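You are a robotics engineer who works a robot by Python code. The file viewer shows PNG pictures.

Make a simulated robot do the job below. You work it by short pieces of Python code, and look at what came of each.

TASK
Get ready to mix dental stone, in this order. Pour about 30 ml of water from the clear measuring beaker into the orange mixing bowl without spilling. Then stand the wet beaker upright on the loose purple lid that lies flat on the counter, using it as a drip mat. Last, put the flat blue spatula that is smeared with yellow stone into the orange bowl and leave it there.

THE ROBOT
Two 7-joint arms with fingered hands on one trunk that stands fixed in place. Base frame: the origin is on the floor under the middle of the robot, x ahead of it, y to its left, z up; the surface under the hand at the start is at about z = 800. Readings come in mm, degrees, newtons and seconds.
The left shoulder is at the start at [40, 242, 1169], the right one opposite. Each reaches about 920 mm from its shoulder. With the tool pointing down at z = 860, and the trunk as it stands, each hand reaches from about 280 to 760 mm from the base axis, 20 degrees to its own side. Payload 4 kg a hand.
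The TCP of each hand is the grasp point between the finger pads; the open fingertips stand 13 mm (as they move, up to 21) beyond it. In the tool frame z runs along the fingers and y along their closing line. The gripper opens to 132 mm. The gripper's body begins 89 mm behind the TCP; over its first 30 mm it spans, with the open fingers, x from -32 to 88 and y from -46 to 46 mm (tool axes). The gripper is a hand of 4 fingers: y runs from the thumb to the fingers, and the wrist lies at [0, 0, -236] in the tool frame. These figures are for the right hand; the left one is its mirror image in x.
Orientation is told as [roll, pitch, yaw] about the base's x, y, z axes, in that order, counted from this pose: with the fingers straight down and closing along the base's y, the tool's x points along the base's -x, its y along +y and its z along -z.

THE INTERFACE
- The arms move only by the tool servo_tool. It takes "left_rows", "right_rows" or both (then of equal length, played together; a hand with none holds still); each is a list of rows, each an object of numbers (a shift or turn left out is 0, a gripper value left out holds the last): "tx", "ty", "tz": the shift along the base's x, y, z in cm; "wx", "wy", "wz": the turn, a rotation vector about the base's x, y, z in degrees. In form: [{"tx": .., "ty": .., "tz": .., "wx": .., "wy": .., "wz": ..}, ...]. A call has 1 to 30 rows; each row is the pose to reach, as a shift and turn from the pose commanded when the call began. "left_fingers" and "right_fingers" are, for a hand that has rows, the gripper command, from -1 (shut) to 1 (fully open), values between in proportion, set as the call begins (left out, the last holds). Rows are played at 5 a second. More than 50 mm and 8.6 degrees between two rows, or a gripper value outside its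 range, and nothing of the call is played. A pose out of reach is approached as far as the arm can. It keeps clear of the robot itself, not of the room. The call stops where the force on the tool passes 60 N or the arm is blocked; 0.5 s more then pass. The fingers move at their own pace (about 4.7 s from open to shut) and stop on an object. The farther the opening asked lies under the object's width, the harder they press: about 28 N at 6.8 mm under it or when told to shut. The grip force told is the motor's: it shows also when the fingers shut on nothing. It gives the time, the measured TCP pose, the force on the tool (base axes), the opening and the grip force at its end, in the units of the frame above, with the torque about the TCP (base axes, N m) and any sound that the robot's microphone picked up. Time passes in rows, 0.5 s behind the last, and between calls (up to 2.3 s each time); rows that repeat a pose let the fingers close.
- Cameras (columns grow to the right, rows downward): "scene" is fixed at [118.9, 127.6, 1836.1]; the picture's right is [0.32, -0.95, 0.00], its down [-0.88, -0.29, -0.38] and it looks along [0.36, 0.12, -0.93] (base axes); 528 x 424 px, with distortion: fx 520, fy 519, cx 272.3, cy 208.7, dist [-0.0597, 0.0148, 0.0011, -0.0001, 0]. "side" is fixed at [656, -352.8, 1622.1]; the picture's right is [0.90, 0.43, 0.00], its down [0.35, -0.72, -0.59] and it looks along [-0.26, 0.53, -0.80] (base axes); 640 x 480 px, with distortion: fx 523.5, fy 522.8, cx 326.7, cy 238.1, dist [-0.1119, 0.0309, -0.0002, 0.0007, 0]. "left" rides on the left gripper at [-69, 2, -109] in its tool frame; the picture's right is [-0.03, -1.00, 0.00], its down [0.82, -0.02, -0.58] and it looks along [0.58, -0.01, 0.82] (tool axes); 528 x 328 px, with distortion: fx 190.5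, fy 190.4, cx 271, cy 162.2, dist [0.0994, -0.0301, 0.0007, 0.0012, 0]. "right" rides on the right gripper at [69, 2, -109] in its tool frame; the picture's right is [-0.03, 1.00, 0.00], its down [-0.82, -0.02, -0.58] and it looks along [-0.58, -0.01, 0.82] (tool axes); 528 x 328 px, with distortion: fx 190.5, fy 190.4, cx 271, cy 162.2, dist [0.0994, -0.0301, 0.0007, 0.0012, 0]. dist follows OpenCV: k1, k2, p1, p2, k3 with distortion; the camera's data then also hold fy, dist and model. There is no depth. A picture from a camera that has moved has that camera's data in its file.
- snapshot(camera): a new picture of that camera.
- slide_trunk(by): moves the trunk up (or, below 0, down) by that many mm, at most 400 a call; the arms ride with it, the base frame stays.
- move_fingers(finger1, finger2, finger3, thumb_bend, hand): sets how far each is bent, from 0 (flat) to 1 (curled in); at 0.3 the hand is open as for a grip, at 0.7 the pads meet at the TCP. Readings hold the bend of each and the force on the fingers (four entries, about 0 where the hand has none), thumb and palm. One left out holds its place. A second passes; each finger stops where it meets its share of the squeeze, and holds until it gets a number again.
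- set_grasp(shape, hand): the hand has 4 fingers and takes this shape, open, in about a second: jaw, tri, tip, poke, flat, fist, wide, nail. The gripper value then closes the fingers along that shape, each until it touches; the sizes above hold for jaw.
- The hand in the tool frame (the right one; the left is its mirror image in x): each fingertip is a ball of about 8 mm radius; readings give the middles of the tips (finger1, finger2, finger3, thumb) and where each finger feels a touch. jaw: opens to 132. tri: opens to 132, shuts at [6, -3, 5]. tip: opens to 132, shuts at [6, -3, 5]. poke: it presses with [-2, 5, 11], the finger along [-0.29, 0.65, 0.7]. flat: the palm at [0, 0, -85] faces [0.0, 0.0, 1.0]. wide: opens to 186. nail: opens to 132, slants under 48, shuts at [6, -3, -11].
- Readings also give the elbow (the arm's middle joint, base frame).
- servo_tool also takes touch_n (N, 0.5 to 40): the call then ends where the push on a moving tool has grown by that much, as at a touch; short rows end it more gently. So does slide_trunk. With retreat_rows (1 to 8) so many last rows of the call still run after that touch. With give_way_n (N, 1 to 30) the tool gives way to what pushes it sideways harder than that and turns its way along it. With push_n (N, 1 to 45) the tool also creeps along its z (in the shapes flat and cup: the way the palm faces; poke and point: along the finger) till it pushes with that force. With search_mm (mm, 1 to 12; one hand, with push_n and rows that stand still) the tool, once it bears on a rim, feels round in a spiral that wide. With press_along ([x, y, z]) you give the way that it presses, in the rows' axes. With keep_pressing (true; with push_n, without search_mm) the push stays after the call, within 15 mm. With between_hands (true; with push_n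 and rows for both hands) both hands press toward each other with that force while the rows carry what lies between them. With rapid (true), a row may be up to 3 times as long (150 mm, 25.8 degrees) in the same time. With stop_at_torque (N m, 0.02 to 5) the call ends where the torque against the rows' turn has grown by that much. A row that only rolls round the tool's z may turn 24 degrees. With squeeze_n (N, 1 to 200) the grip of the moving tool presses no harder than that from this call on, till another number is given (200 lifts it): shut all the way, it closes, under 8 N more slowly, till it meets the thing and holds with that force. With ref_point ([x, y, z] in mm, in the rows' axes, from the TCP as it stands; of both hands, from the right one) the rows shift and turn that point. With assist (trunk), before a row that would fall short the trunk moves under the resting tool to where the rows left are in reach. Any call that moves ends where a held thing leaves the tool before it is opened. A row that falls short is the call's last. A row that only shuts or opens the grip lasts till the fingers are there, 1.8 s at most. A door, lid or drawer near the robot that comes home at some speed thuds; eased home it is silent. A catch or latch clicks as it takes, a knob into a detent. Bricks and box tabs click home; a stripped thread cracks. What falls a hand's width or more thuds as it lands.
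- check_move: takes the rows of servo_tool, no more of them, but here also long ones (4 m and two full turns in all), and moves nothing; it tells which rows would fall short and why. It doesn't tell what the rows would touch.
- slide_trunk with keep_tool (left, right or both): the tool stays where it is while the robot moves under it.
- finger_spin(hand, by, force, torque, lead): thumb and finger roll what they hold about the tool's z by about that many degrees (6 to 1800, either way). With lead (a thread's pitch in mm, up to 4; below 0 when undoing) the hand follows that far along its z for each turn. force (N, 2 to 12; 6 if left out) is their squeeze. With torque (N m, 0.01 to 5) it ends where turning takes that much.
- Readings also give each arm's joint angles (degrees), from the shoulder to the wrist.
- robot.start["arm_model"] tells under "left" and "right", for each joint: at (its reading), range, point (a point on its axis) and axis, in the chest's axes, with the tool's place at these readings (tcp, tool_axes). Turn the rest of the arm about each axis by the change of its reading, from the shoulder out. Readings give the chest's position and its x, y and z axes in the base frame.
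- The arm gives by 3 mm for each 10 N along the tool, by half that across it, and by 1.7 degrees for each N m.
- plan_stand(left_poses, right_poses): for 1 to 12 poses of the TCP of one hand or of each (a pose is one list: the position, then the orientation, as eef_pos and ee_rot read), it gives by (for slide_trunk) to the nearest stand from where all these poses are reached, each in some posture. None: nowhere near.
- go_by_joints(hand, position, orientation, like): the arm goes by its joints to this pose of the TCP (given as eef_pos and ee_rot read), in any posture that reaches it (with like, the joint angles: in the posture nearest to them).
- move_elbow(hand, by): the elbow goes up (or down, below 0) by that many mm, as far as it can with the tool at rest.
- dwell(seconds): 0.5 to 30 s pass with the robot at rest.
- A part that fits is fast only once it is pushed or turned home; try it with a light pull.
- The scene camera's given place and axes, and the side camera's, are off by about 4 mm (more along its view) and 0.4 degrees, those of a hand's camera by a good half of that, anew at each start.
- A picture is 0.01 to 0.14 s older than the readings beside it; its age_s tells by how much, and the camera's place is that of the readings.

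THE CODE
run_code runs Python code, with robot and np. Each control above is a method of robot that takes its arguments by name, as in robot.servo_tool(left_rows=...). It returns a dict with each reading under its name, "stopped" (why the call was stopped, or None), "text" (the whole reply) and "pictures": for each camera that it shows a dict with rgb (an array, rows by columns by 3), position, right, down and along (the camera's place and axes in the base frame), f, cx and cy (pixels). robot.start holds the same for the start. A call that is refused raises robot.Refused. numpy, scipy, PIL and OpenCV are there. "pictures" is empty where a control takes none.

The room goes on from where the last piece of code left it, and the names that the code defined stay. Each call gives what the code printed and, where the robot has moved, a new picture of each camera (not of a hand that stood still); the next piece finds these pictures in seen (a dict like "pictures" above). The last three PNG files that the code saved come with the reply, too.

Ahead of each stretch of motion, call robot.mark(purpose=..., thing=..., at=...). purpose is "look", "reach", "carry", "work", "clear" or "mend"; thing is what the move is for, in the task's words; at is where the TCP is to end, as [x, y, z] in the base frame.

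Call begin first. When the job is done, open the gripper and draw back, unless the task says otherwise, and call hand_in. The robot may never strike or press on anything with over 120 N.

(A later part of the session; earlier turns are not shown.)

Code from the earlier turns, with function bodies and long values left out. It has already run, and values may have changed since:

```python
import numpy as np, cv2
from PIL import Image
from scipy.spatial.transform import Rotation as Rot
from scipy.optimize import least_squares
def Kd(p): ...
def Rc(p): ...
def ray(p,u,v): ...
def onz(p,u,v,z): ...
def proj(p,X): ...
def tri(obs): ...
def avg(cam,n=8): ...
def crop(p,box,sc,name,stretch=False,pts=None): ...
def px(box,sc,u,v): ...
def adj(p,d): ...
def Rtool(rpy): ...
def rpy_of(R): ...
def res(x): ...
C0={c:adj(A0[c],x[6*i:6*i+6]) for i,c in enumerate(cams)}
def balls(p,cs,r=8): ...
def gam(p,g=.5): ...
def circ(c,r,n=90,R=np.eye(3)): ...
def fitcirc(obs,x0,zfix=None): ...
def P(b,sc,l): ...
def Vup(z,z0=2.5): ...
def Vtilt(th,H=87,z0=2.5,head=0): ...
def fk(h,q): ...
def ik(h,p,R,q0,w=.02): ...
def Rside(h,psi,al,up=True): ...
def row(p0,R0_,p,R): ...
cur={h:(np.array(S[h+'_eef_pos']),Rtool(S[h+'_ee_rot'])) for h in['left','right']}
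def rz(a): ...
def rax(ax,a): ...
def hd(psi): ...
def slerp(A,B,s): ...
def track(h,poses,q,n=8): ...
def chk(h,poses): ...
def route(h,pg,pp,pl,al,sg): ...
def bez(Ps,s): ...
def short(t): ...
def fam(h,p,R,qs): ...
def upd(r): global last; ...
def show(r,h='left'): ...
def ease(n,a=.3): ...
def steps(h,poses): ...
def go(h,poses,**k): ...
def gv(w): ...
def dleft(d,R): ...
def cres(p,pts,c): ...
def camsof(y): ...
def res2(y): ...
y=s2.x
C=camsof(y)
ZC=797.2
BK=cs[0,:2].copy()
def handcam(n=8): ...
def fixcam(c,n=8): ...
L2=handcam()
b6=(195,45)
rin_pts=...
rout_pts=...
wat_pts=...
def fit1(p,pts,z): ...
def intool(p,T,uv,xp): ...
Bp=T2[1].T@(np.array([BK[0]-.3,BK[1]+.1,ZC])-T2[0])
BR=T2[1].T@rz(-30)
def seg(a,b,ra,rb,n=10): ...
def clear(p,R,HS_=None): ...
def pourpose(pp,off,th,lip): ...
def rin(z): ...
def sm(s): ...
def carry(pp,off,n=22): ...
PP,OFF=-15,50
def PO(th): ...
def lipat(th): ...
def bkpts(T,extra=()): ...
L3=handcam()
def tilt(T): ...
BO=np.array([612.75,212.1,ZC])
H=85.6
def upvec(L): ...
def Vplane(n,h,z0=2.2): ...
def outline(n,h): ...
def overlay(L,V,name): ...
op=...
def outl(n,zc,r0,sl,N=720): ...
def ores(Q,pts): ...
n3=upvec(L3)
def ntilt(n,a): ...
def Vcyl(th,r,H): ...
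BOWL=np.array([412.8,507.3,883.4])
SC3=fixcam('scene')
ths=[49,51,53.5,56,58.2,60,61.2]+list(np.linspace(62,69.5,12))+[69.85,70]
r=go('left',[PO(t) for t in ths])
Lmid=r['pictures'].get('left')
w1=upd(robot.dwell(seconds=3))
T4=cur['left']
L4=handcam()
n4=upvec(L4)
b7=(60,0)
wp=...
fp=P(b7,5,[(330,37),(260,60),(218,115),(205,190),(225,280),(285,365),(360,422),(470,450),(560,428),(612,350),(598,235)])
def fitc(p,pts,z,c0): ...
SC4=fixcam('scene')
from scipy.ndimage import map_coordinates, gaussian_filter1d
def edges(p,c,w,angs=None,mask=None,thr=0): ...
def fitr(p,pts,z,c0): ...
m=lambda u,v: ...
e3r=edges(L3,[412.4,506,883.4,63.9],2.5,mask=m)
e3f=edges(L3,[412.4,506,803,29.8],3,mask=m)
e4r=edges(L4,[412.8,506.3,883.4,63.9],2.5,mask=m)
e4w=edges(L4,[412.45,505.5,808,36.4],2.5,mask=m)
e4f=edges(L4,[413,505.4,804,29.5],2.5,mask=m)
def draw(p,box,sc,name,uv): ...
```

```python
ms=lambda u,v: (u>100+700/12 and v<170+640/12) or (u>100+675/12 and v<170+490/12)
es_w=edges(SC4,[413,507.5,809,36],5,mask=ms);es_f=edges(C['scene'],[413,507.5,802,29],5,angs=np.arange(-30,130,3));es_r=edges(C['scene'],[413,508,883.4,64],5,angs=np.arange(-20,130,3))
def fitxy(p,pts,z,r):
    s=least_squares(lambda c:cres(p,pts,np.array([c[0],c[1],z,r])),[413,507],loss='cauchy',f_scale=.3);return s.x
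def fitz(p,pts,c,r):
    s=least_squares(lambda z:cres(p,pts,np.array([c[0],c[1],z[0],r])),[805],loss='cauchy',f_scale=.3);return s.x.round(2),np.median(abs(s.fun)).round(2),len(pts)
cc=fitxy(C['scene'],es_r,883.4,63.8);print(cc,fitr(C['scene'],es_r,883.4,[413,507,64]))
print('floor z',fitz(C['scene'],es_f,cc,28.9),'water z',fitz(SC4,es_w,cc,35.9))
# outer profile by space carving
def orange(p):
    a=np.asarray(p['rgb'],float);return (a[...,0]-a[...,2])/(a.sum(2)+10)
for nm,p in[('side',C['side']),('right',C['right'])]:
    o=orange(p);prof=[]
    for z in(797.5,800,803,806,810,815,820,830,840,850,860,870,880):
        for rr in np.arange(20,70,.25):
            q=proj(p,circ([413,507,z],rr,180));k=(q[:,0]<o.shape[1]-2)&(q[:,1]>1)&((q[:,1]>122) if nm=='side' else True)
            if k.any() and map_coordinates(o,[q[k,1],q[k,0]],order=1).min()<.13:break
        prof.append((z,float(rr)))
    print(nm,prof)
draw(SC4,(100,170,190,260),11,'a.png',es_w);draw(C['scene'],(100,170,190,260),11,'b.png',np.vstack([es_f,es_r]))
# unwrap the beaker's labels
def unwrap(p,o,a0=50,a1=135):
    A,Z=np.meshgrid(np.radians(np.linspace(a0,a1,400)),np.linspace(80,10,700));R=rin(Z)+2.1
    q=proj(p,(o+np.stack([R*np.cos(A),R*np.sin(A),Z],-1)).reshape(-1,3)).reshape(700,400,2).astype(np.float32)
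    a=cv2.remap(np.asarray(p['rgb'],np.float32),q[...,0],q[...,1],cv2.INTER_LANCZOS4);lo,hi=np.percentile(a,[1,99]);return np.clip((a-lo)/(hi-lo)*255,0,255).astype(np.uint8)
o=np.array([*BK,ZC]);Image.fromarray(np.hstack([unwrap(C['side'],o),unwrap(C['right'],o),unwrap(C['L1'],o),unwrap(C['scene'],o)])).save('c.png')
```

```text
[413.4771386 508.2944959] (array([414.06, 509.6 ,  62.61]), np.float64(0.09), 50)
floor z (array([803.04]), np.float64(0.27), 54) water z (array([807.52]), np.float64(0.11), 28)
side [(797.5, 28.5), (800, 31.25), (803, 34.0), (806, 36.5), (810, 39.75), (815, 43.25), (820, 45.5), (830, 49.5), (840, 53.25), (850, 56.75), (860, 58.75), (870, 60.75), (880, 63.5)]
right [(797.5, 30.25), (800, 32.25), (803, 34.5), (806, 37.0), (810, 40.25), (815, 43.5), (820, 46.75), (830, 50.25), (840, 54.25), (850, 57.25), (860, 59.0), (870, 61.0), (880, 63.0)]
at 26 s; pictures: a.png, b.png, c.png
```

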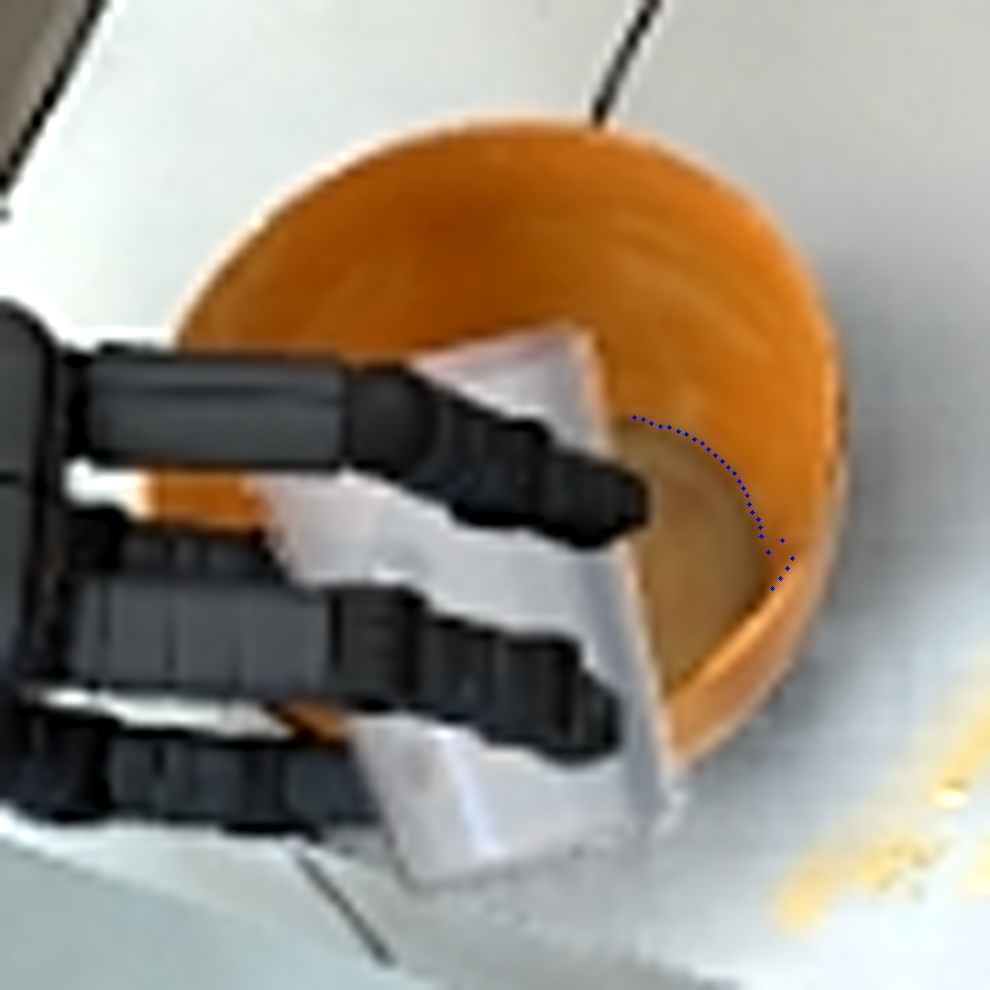

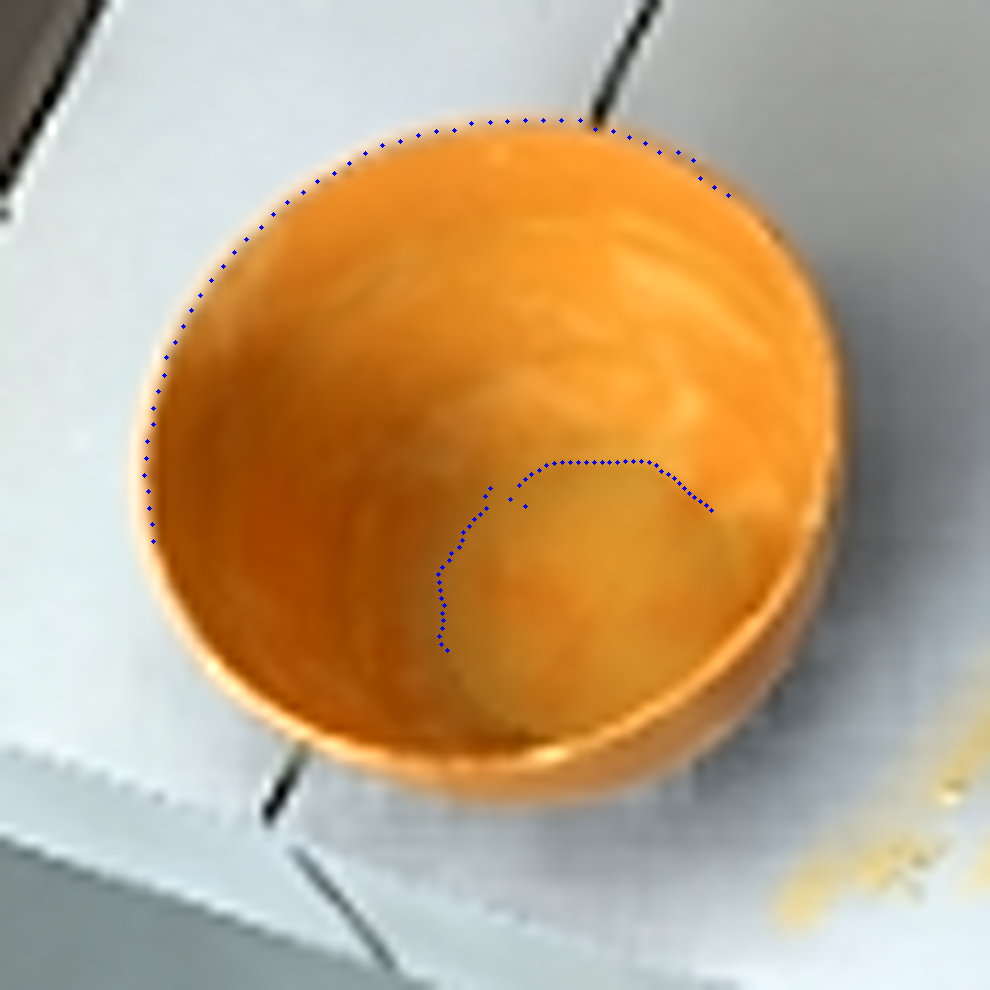

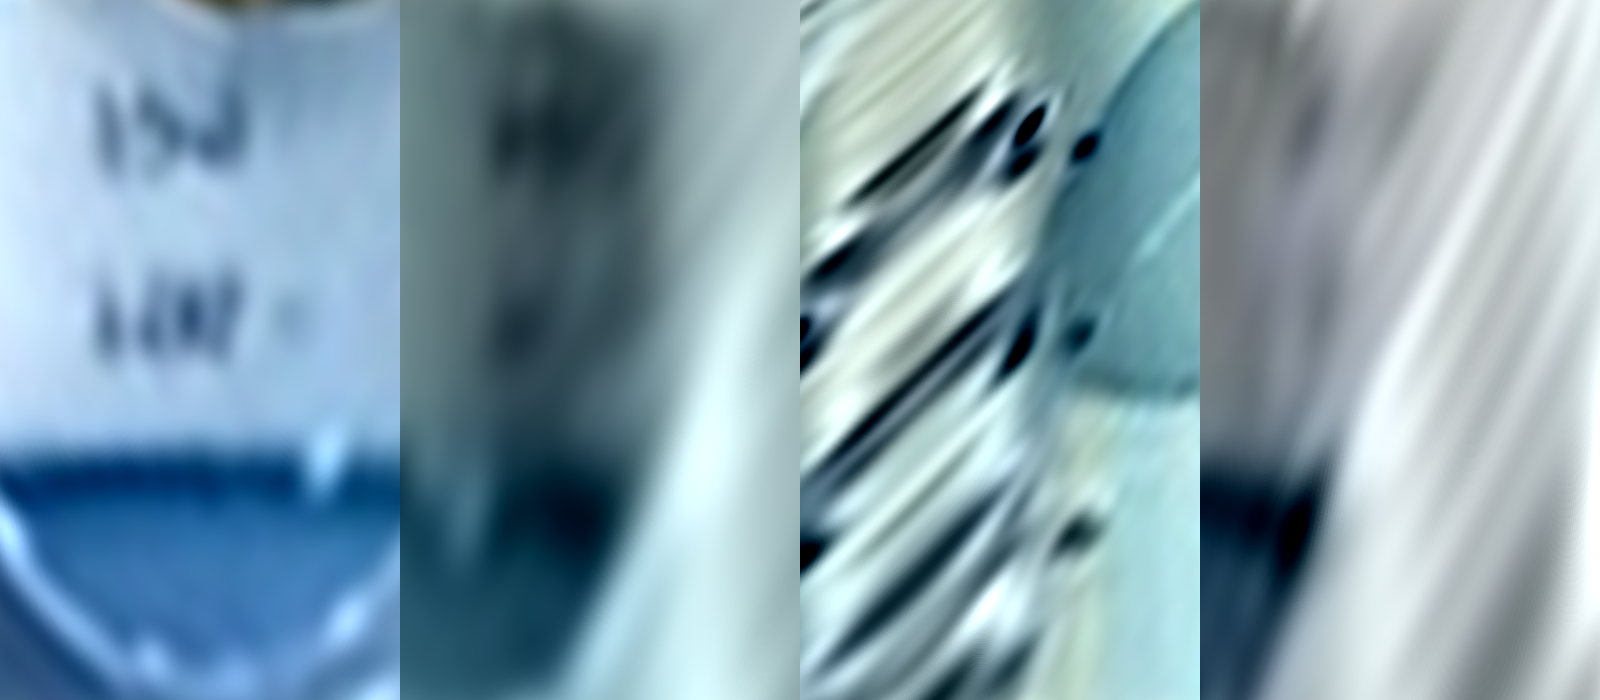

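```python
def crop2(p,box,sc,name,sets,lohi=None):
    a=np.asarray(p['rgb'],np.float32)[box[1]:box[3],box[0]:box[2]];lo,hi=lohi or np.percentile(a,[30,99.5]);a=(a-lo)/(hi-lo)*255
    a=np.ascontiguousarray(np.clip(cv2.resize(a,None,fx=sc,fy=sc,interpolation=cv2.INTER_CUBIC),0,255).astype(np.uint8))
    for pts,col in sets:
        for q in proj(p,pts): cv2.circle(a,(int(round((q[0]-box[0]+.5)*sc-.5)),int(round((q[1]-box[1]+.5)*sc-.5))),2,col,-1)
    if name: Image.fromarray(a).save(name)
    return a
sets=[(circ(BO+[0,0,0],rin(0)+2.1,40),(255,0,0)),(circ(BO+[0,0,2.2],rin(2.2),40),(0,200,0)),(circ(BO+[0,0,5.5],rin(5.5),40),(0,0,255))]
ims=[]
for L in(L2,L3,L4):
    q=dict(L2);q['rgb']=L['rgb'];ims.append(np.vstack([crop2(q,(232,140,304,208),8,None,s) for s in(sets,[])]))
Image.fromarray(np.hstack(ims)).save('a.png')
crop(gam(L4,.6),(0,60,400,300),4,'b.png')
RT4=adj(avg('right'),y[12:18])
a=[cv2.resize(np.clip(255*(p['rgb'][b[1]:b[3],b[0]:b[2]]/255)**.7,0,255).astype(np.uint8),None,fx=5,fy=5,interpolation=cv2.INTER_CUBIC) for p,b in[(SC3,(100,180,260,320)),(SC4,(100,180,260,320))]]
Image.fromarray(np.hstack(a)).save('c.png')
```

```text
at 26 s; pictures: a.png, b.png, c.png
```

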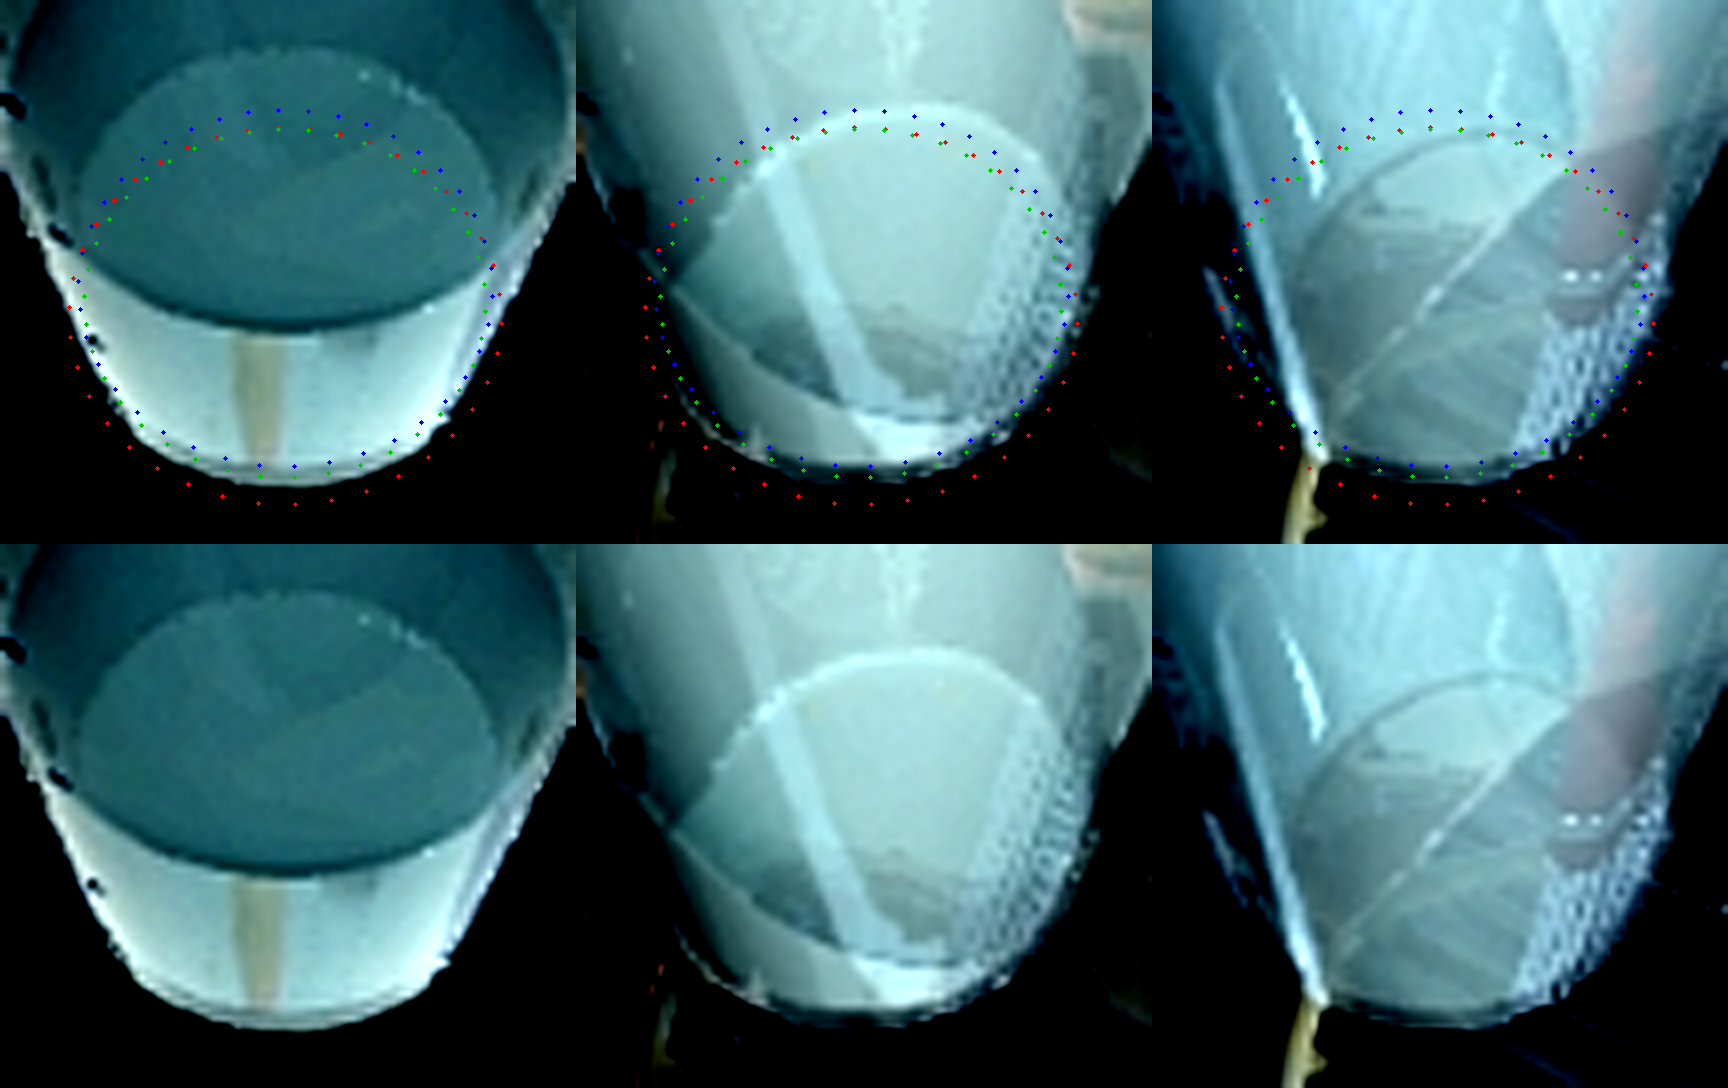

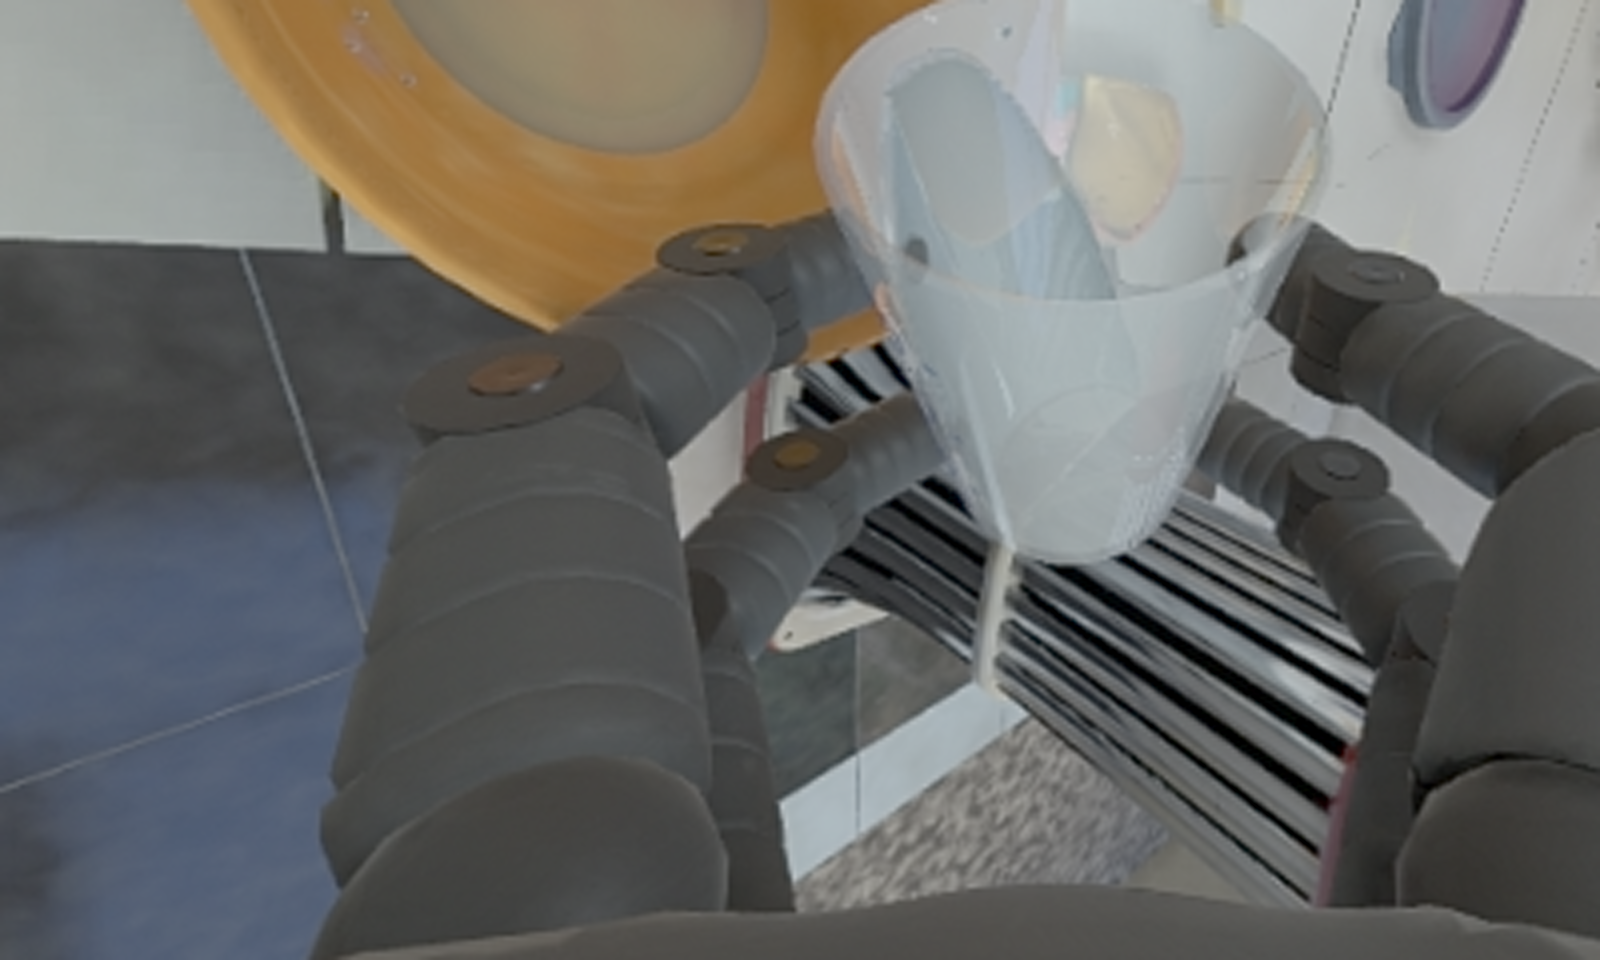

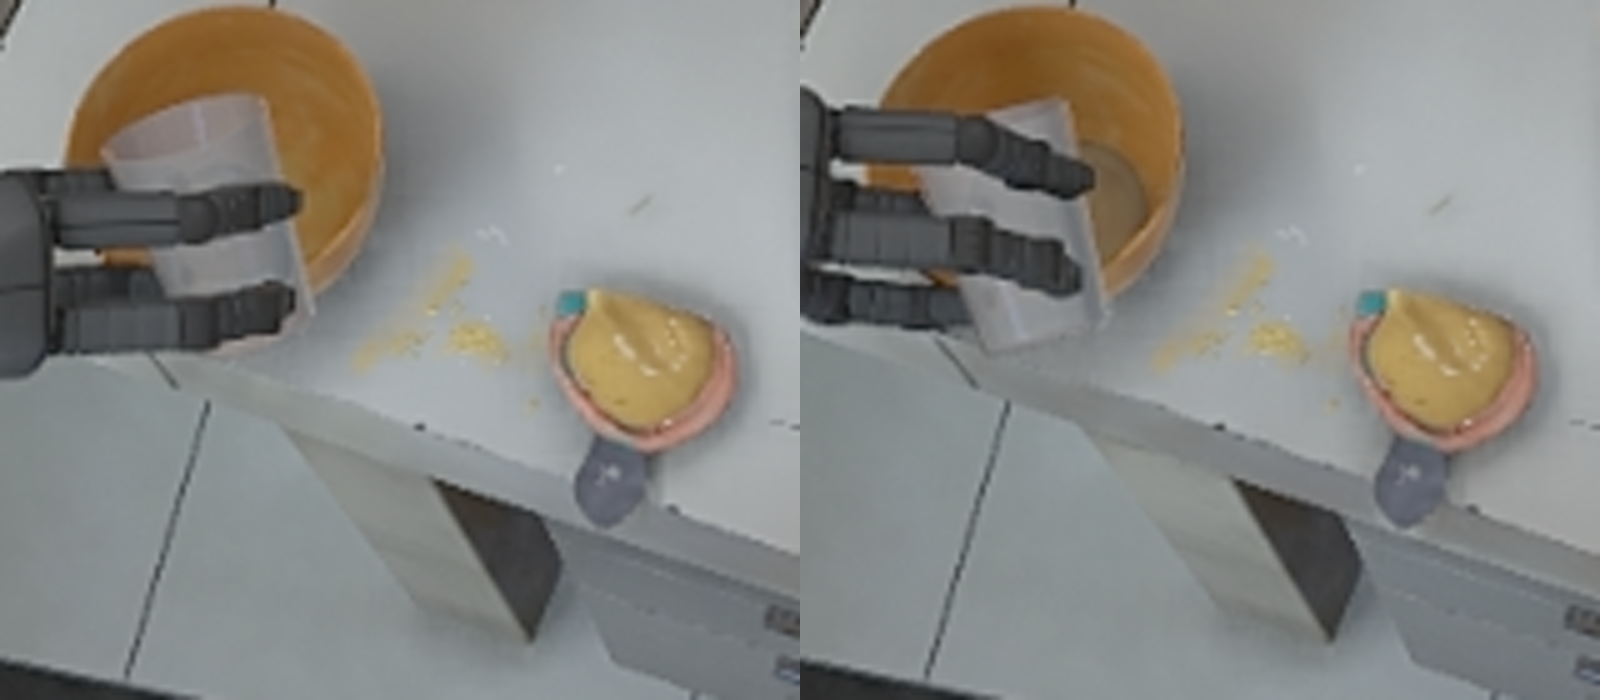

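```python
q4=dict(L2);q4['rgb']=L4['rgb']
b8=(232,140)
near=P(b8,8,[(290,467),(230,461),(350,461),(180,442),(400,441)]);far=P(b8,8,[(435,168),(458,190),(476,220),(490,255)])
s=least_squares(lambda v:cres(L2,near+far,np.array([BO[0],BO[1],ZC+v[0],v[1]])),[4,21]);print('floor z,r',s.x,s.fun.round(1))
outer=P(b8,8,[(290,487),(220,478),(360,478),(165,455),(420,447)])
s=least_squares(lambda v:cres(L2,outer,np.array([BO[0],BO[1],ZC,v[0]])),[22]);print('outer base r',s.x,s.fun.round(1))
line=P(b8,8,[(205,388),(255,327),(300,275),(350,220),(400,168)])
for z0,rf,hw in[(2.2,21.4,36.8),(3,20.6,36.6),(4,20.9,36.6),(4,20.5,36.2),(5,21.2,36.6)]:
    def rin(z): return rf+(z-z0)*(29.1-rf)/(H-z0)
    hs=[(onz(L2,*uv,ZC+z0)-BO)@n4 for uv in line];V0=Vup(hw,z0);V=Vplane(n4,np.mean(hs),z0)
    print(z0,rf,np.round(hs,1),'V0',V0.round(1),'left',V.round(1),'poured',(V0-V).round(1),'by lip',(V0-Vplane(n4,1.0,z0)).round(1))
crop2(q4,(232,140,304,208),16,'a.png',[])
```

```text
floor z,r [ 5.2226846  21.80531168] [-0.2 -0.1  0.2 -0.2  0.3 -0.2  0.1 -0.   0.2]
outer base r [21.71776762] [-0.3 -0.2  0.2  0.   0.3]
2.2 21.4 [2.  1.2 0.7 0.3 0.1] V0 57.6 left 27.1 poured 30.5 by lip 30.1
3 20.6 [2.6 1.8 1.3 0.8 0.7] V0 52.7 left 26.3 poured 26.4 by lip 27.7
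4 20.9 [3.3 2.5 1.9 1.5 1.4] V0 52.1 left 28.3 poured 23.8 by lip 27.4
4 20.5 [3.3 2.5 1.9 1.5 1.4] V0 49.9 left 27.4 poured 22.5 by lip 26.0
5 21.2 [3.9 3.2 2.6 2.2 2. ] V0 51.5 left 30.3 poured 21.1 by lip 26.9
at 26 s; pictures: a.png
```

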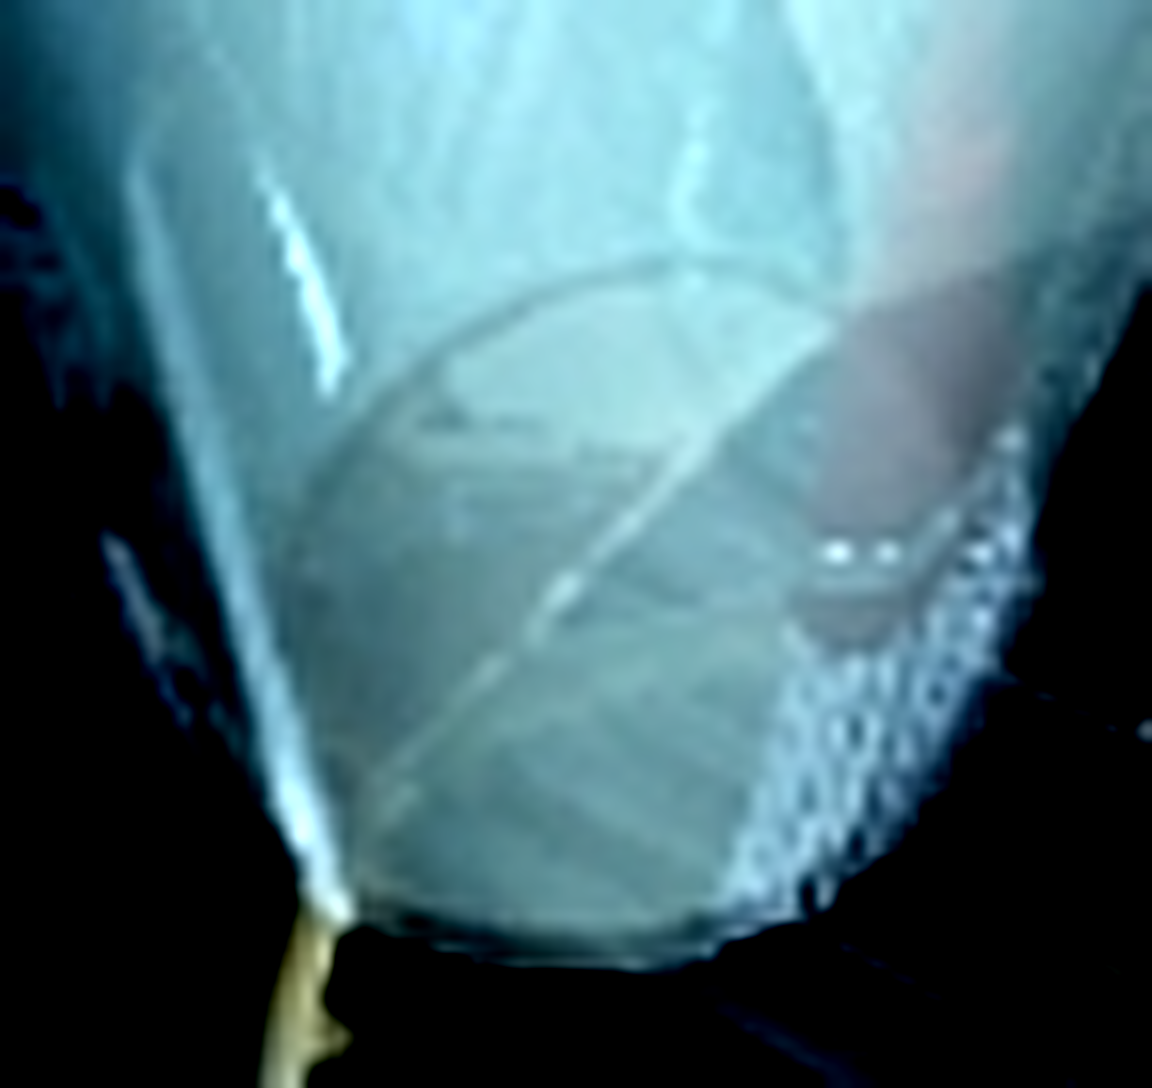

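```python
op4=P(b6,8,[(330,216),(280,226),(235,262),(210,320),(203,420),(390,232),(440,280),(490,345),(540,432),(590,520),(635,610),(675,710),(705,800),(720,880)])
sil=P(b6,8,[(150,627),(195,730),(280,905),(330,1020),(380,1130),(1030,640),(965,765),(885,920),(830,1035),(775,1140)])
def model(v):
    o=BO+[v[0],v[1],0];R=Rot.from_rotvec(np.radians([v[2],v[3],0])).as_matrix();return o,R
def outl2(o,R,n,h,rb,sl):
    n=R.T@n;t=np.linspace(0,2*np.pi,720);k=n[0]*np.cos(t)+n[1]*np.sin(t);z=(h-k*rb)/(n[2]+k*sl);rr=rb+sl*z
    return o+np.c_[rr*np.cos(t),rr*np.sin(t),z]@R.T
def rayz(o,R,uv,z):
    a,r_=ray(L2,*uv);a=R.T@(a-o);r_=R.T@r_;return a+r_*(z-a[2])/r_[2]
def resj(v,parts=False):
    o,R=model(v);Hh,ri,ro,rob,z0,rf,wb,ws,h2,h3,h4=v[4:];cc=lambda z,r:circ(o+R[:,2]*z,r,720,R)
    zz=np.linspace(0,Hh,200)
    r=[ores(cc(Hh,ri),rin_pts),ores(cc(Hh,ro),rout_pts),ores(cc(0,rob),outer),ores(cc(z0,rf),near+far),
       ores(outl2(o,R,np.array([0,0,1.]),h2,wb,ws),wat_pts),ores(outl2(o,R,n3,h3,wb,ws),op),ores(outl2(o,R,n4,h4,wb,ws),op4),
       np.array([rayz(o,R,uv,z0)@(R.T@n4)-h4 for uv in line])]
    sres=[]
    for uv in sil:
        a,b=rayz(o,R,uv,0),rayz(o,R,uv,1);Q=a+(b-a)*zz[:,None];sres.append(1.5*np.min(np.hypot(Q[:,0],Q[:,1])-(rob+(ro-rob)*zz/Hh)))
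    r+=[np.array(sres),np.array([(Hh-85.8)/1.4,v[0]/2,v[1]/2,v[2]/3,v[3]/3])]
    return r if parts else np.concatenate(r)
v0=np.array([.1,.1,.1,.1,85.6,29.1,31.2,22,4,21.5,21.2,.09,36.6,24,1.5])
def jac(v):
    f=resj(v);st=np.full(len(v),.03);st[11]=.0005;return np.array([(resj(v+np.eye(len(v))[i]*st[i])-f)/st[i] for i in range(len(v))]).T
s=least_squares(resj,v0,jac=jac,max_nfev=30);print(dict(zip('dx dy ax ay H ri ro rob z0 rf wb ws h2 h3 h4'.split(),s.x.round(3).tolist())));print([np.std(a).round(2) for a in resj(s.x,True)])
vj=s.x;o,R=model(vj)
ims=[]
for L,n,h in[(L3,n3,vj[13]),(L4,n4,vj[14])]:
    q=dict(L2);q['rgb']=L['rgb'];ims.append(crop2(q,(200,50,340,208),6,None,[(outl2(o,R,n,h,vj[10],vj[11])[::10],(255,0,0))]))
Image.fromarray(np.hstack(ims)).save('a.png')
def rin(z): return vj[10]+vj[11]*z
print([Vplane(R.T@n,h,vj[8]).round(1) for n,h in[(np.array([0,0,1.]),vj[12]),(n3,vj[13]),(n4,vj[14])]],np.degrees(np.arccos((R.T@n4)[2])))
```

```text
{'dx': 1.445, 'dy': -1.147, 'ax': -0.915, 'ay': -1.199, 'H': 85.803, 'ri': 28.73, 'ro': 30.843, 'rob': 23.299, 'z0': 2.821, 'rf': 22.046, 'wb': 22.126, 'ws': 0.069, 'h2': 36.17, 'h3': 22.532, 'h4': 2.56}
[np.float64(0.34), np.float64(0.27), np.float64(0.1), np.float64(0.34), np.float64(0.36), np.float64(0.88), np.float64(0.65), np.float64(0.51), np.float64(0.33), np.float64(0.46)]
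[np.float64(57.8), np.float64(53.9), np.float64(30.7)] 69.7726290965349
at 26 s; pictures: a.png
```

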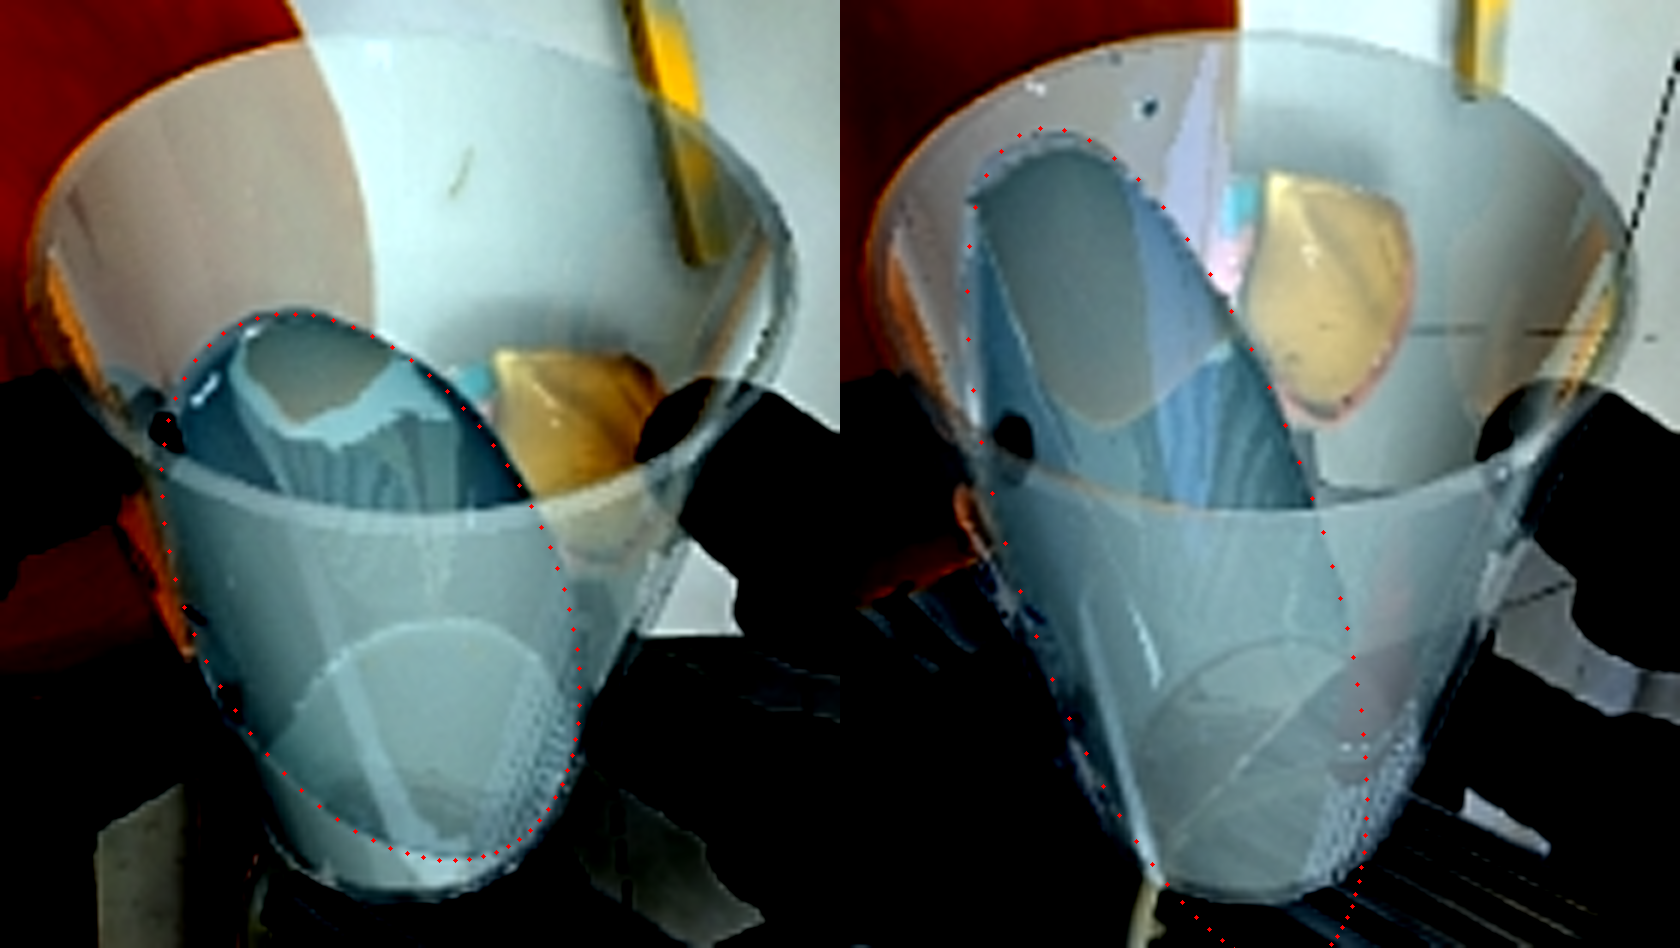

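```python
def topup(a,n=6):
    p0,Ra=cur['left'];lip=p0+Ra@(Bp+BR@(30.5*hd(OFF)+[0,0,86]));out=[]
    for s in ease(n,.3):
        M=rax(hd(PP+OFF+90),a*s);out.append((lip+M@(p0-lip),M@Ra))
    print('lip',lip.round(1));return out
ps=topup(2.2)
robot.mark(purpose='work',thing='water from the beaker into the orange mixing bowl',at=[float(v) for v in ps[-1][0]])
r=go('left',ps)
w2=upd(robot.dwell(seconds=2));print(w2['left_mean force'])
T5=cur['left'];L5=handcam();print(tilt(T4),tilt(T5))
n5=upvec(L5);print(np.degrees(np.arccos(n4[2])),np.degrees(np.arccos(n5[2])))
def bowlwater(L,rw=37.5):
    er=edges(L,[412.8,506.3,883.4,63.9],4,mask=m);c,_,_=fitr(L,er,883.4,[412,506,64])
    zr=L['position'][2]-(L['position'][2]-883.4)*63.8/c[2];c,e,nn=fitr(L,er,zr,[412,506,64])
    ew=edges(L,[c[0],c[1],zr-73,rw],3,mask=m)
    s=least_squares(lambda v:cres(L,ew,np.array([c[0],c[1],zr-v[0],v[1]])),[73,37],loss='cauchy',f_scale=.4)
    print('rim',c,round(zr,1),e,nn,'water below rim, r',s.x.round(2),'at fixed depths',[fitr(L,ew,zr-d,[412,506,37])[0] for d in(74.2,72.7)]);return np.vstack([er,ew])
bowlwater(L4,36);e=bowlwater(L5)
draw(L5,(0,0,345,210),5,'a.png',e)
q5=dict(L2);q5['rgb']=L5['rgb'];crop(q5,(195,45,345,210),8,'b.png',True);crop2(q5,(232,140,304,208),16,'c.png',[])
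```

```text
lip [407.4 504.6 913.7]
t: 27.3
left_eef_pos: [363.7, 477.2, 936.1]
left_ee_rot: [-47.5, -4.1, 19.8]
left_ft_force: [0.2, 0.0, -0.9]
left_wrist_torque: [0.03, -0.01, 0.0]
left_width: 48.1
left_gripper_force: 10.2
left_shape: jaw
left_bend: [0.55, 0.57, 0.57, 0.55]
left_finger forces: [8.9, 9.6, 8.2, 0.0, 9.7, 0.0]
left_fingertips: [[-18.4, 32.5, 5.3], [17.2, 30.5, 5.8], [17.1, -29.4, 5.2], [-18.4, -32.3, 5.3]]
left_touch: [[-17.8, 28.0, 3.1], [18.1, 25.1, 5.5], [17.3, -24.5, 6.3], [-19.2, -27.6, 4.6]]
left_joint angles: [-43.6, 67.8, 51.3, 102.4, -58.6, 79.4, -79.9]
left_elbow: [-33.8, 578.4, 1078.8]
left joints allow a turn about the tool's z of: [100.0, -250.0]
trunk travel left (down, up): [-396.0, 359.0]
chest position: [20.6, -0.3, 1169.6]
chest axes: [[0.997, 0.0, -0.0776], [0.0, 1.0, -0.0001], [0.0776, 0.0001, 0.997]]
[0.02, -0.05, -0.62]
70.54349697203368 72.84950342727089
70.58300712094369 72.76910875286251
rim [412.68 506.08  63.8 ] 884.7 0.17 25 water below rim, r [74.2  35.85] at fixed depths [array([413.05, 506.13,  35.91]), array([412.9 , 506.61,  35.64])]
rim [410.86 506.41  63.8 ] 885.4 0.08 26 water below rim, r [72.81 37.51] at fixed depths [array([411.4 , 505.99,  37.91]), array([411.27, 506.49,  37.63])]
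at 30 s; pictures: scene, side, a.png, b.png, c.png
```

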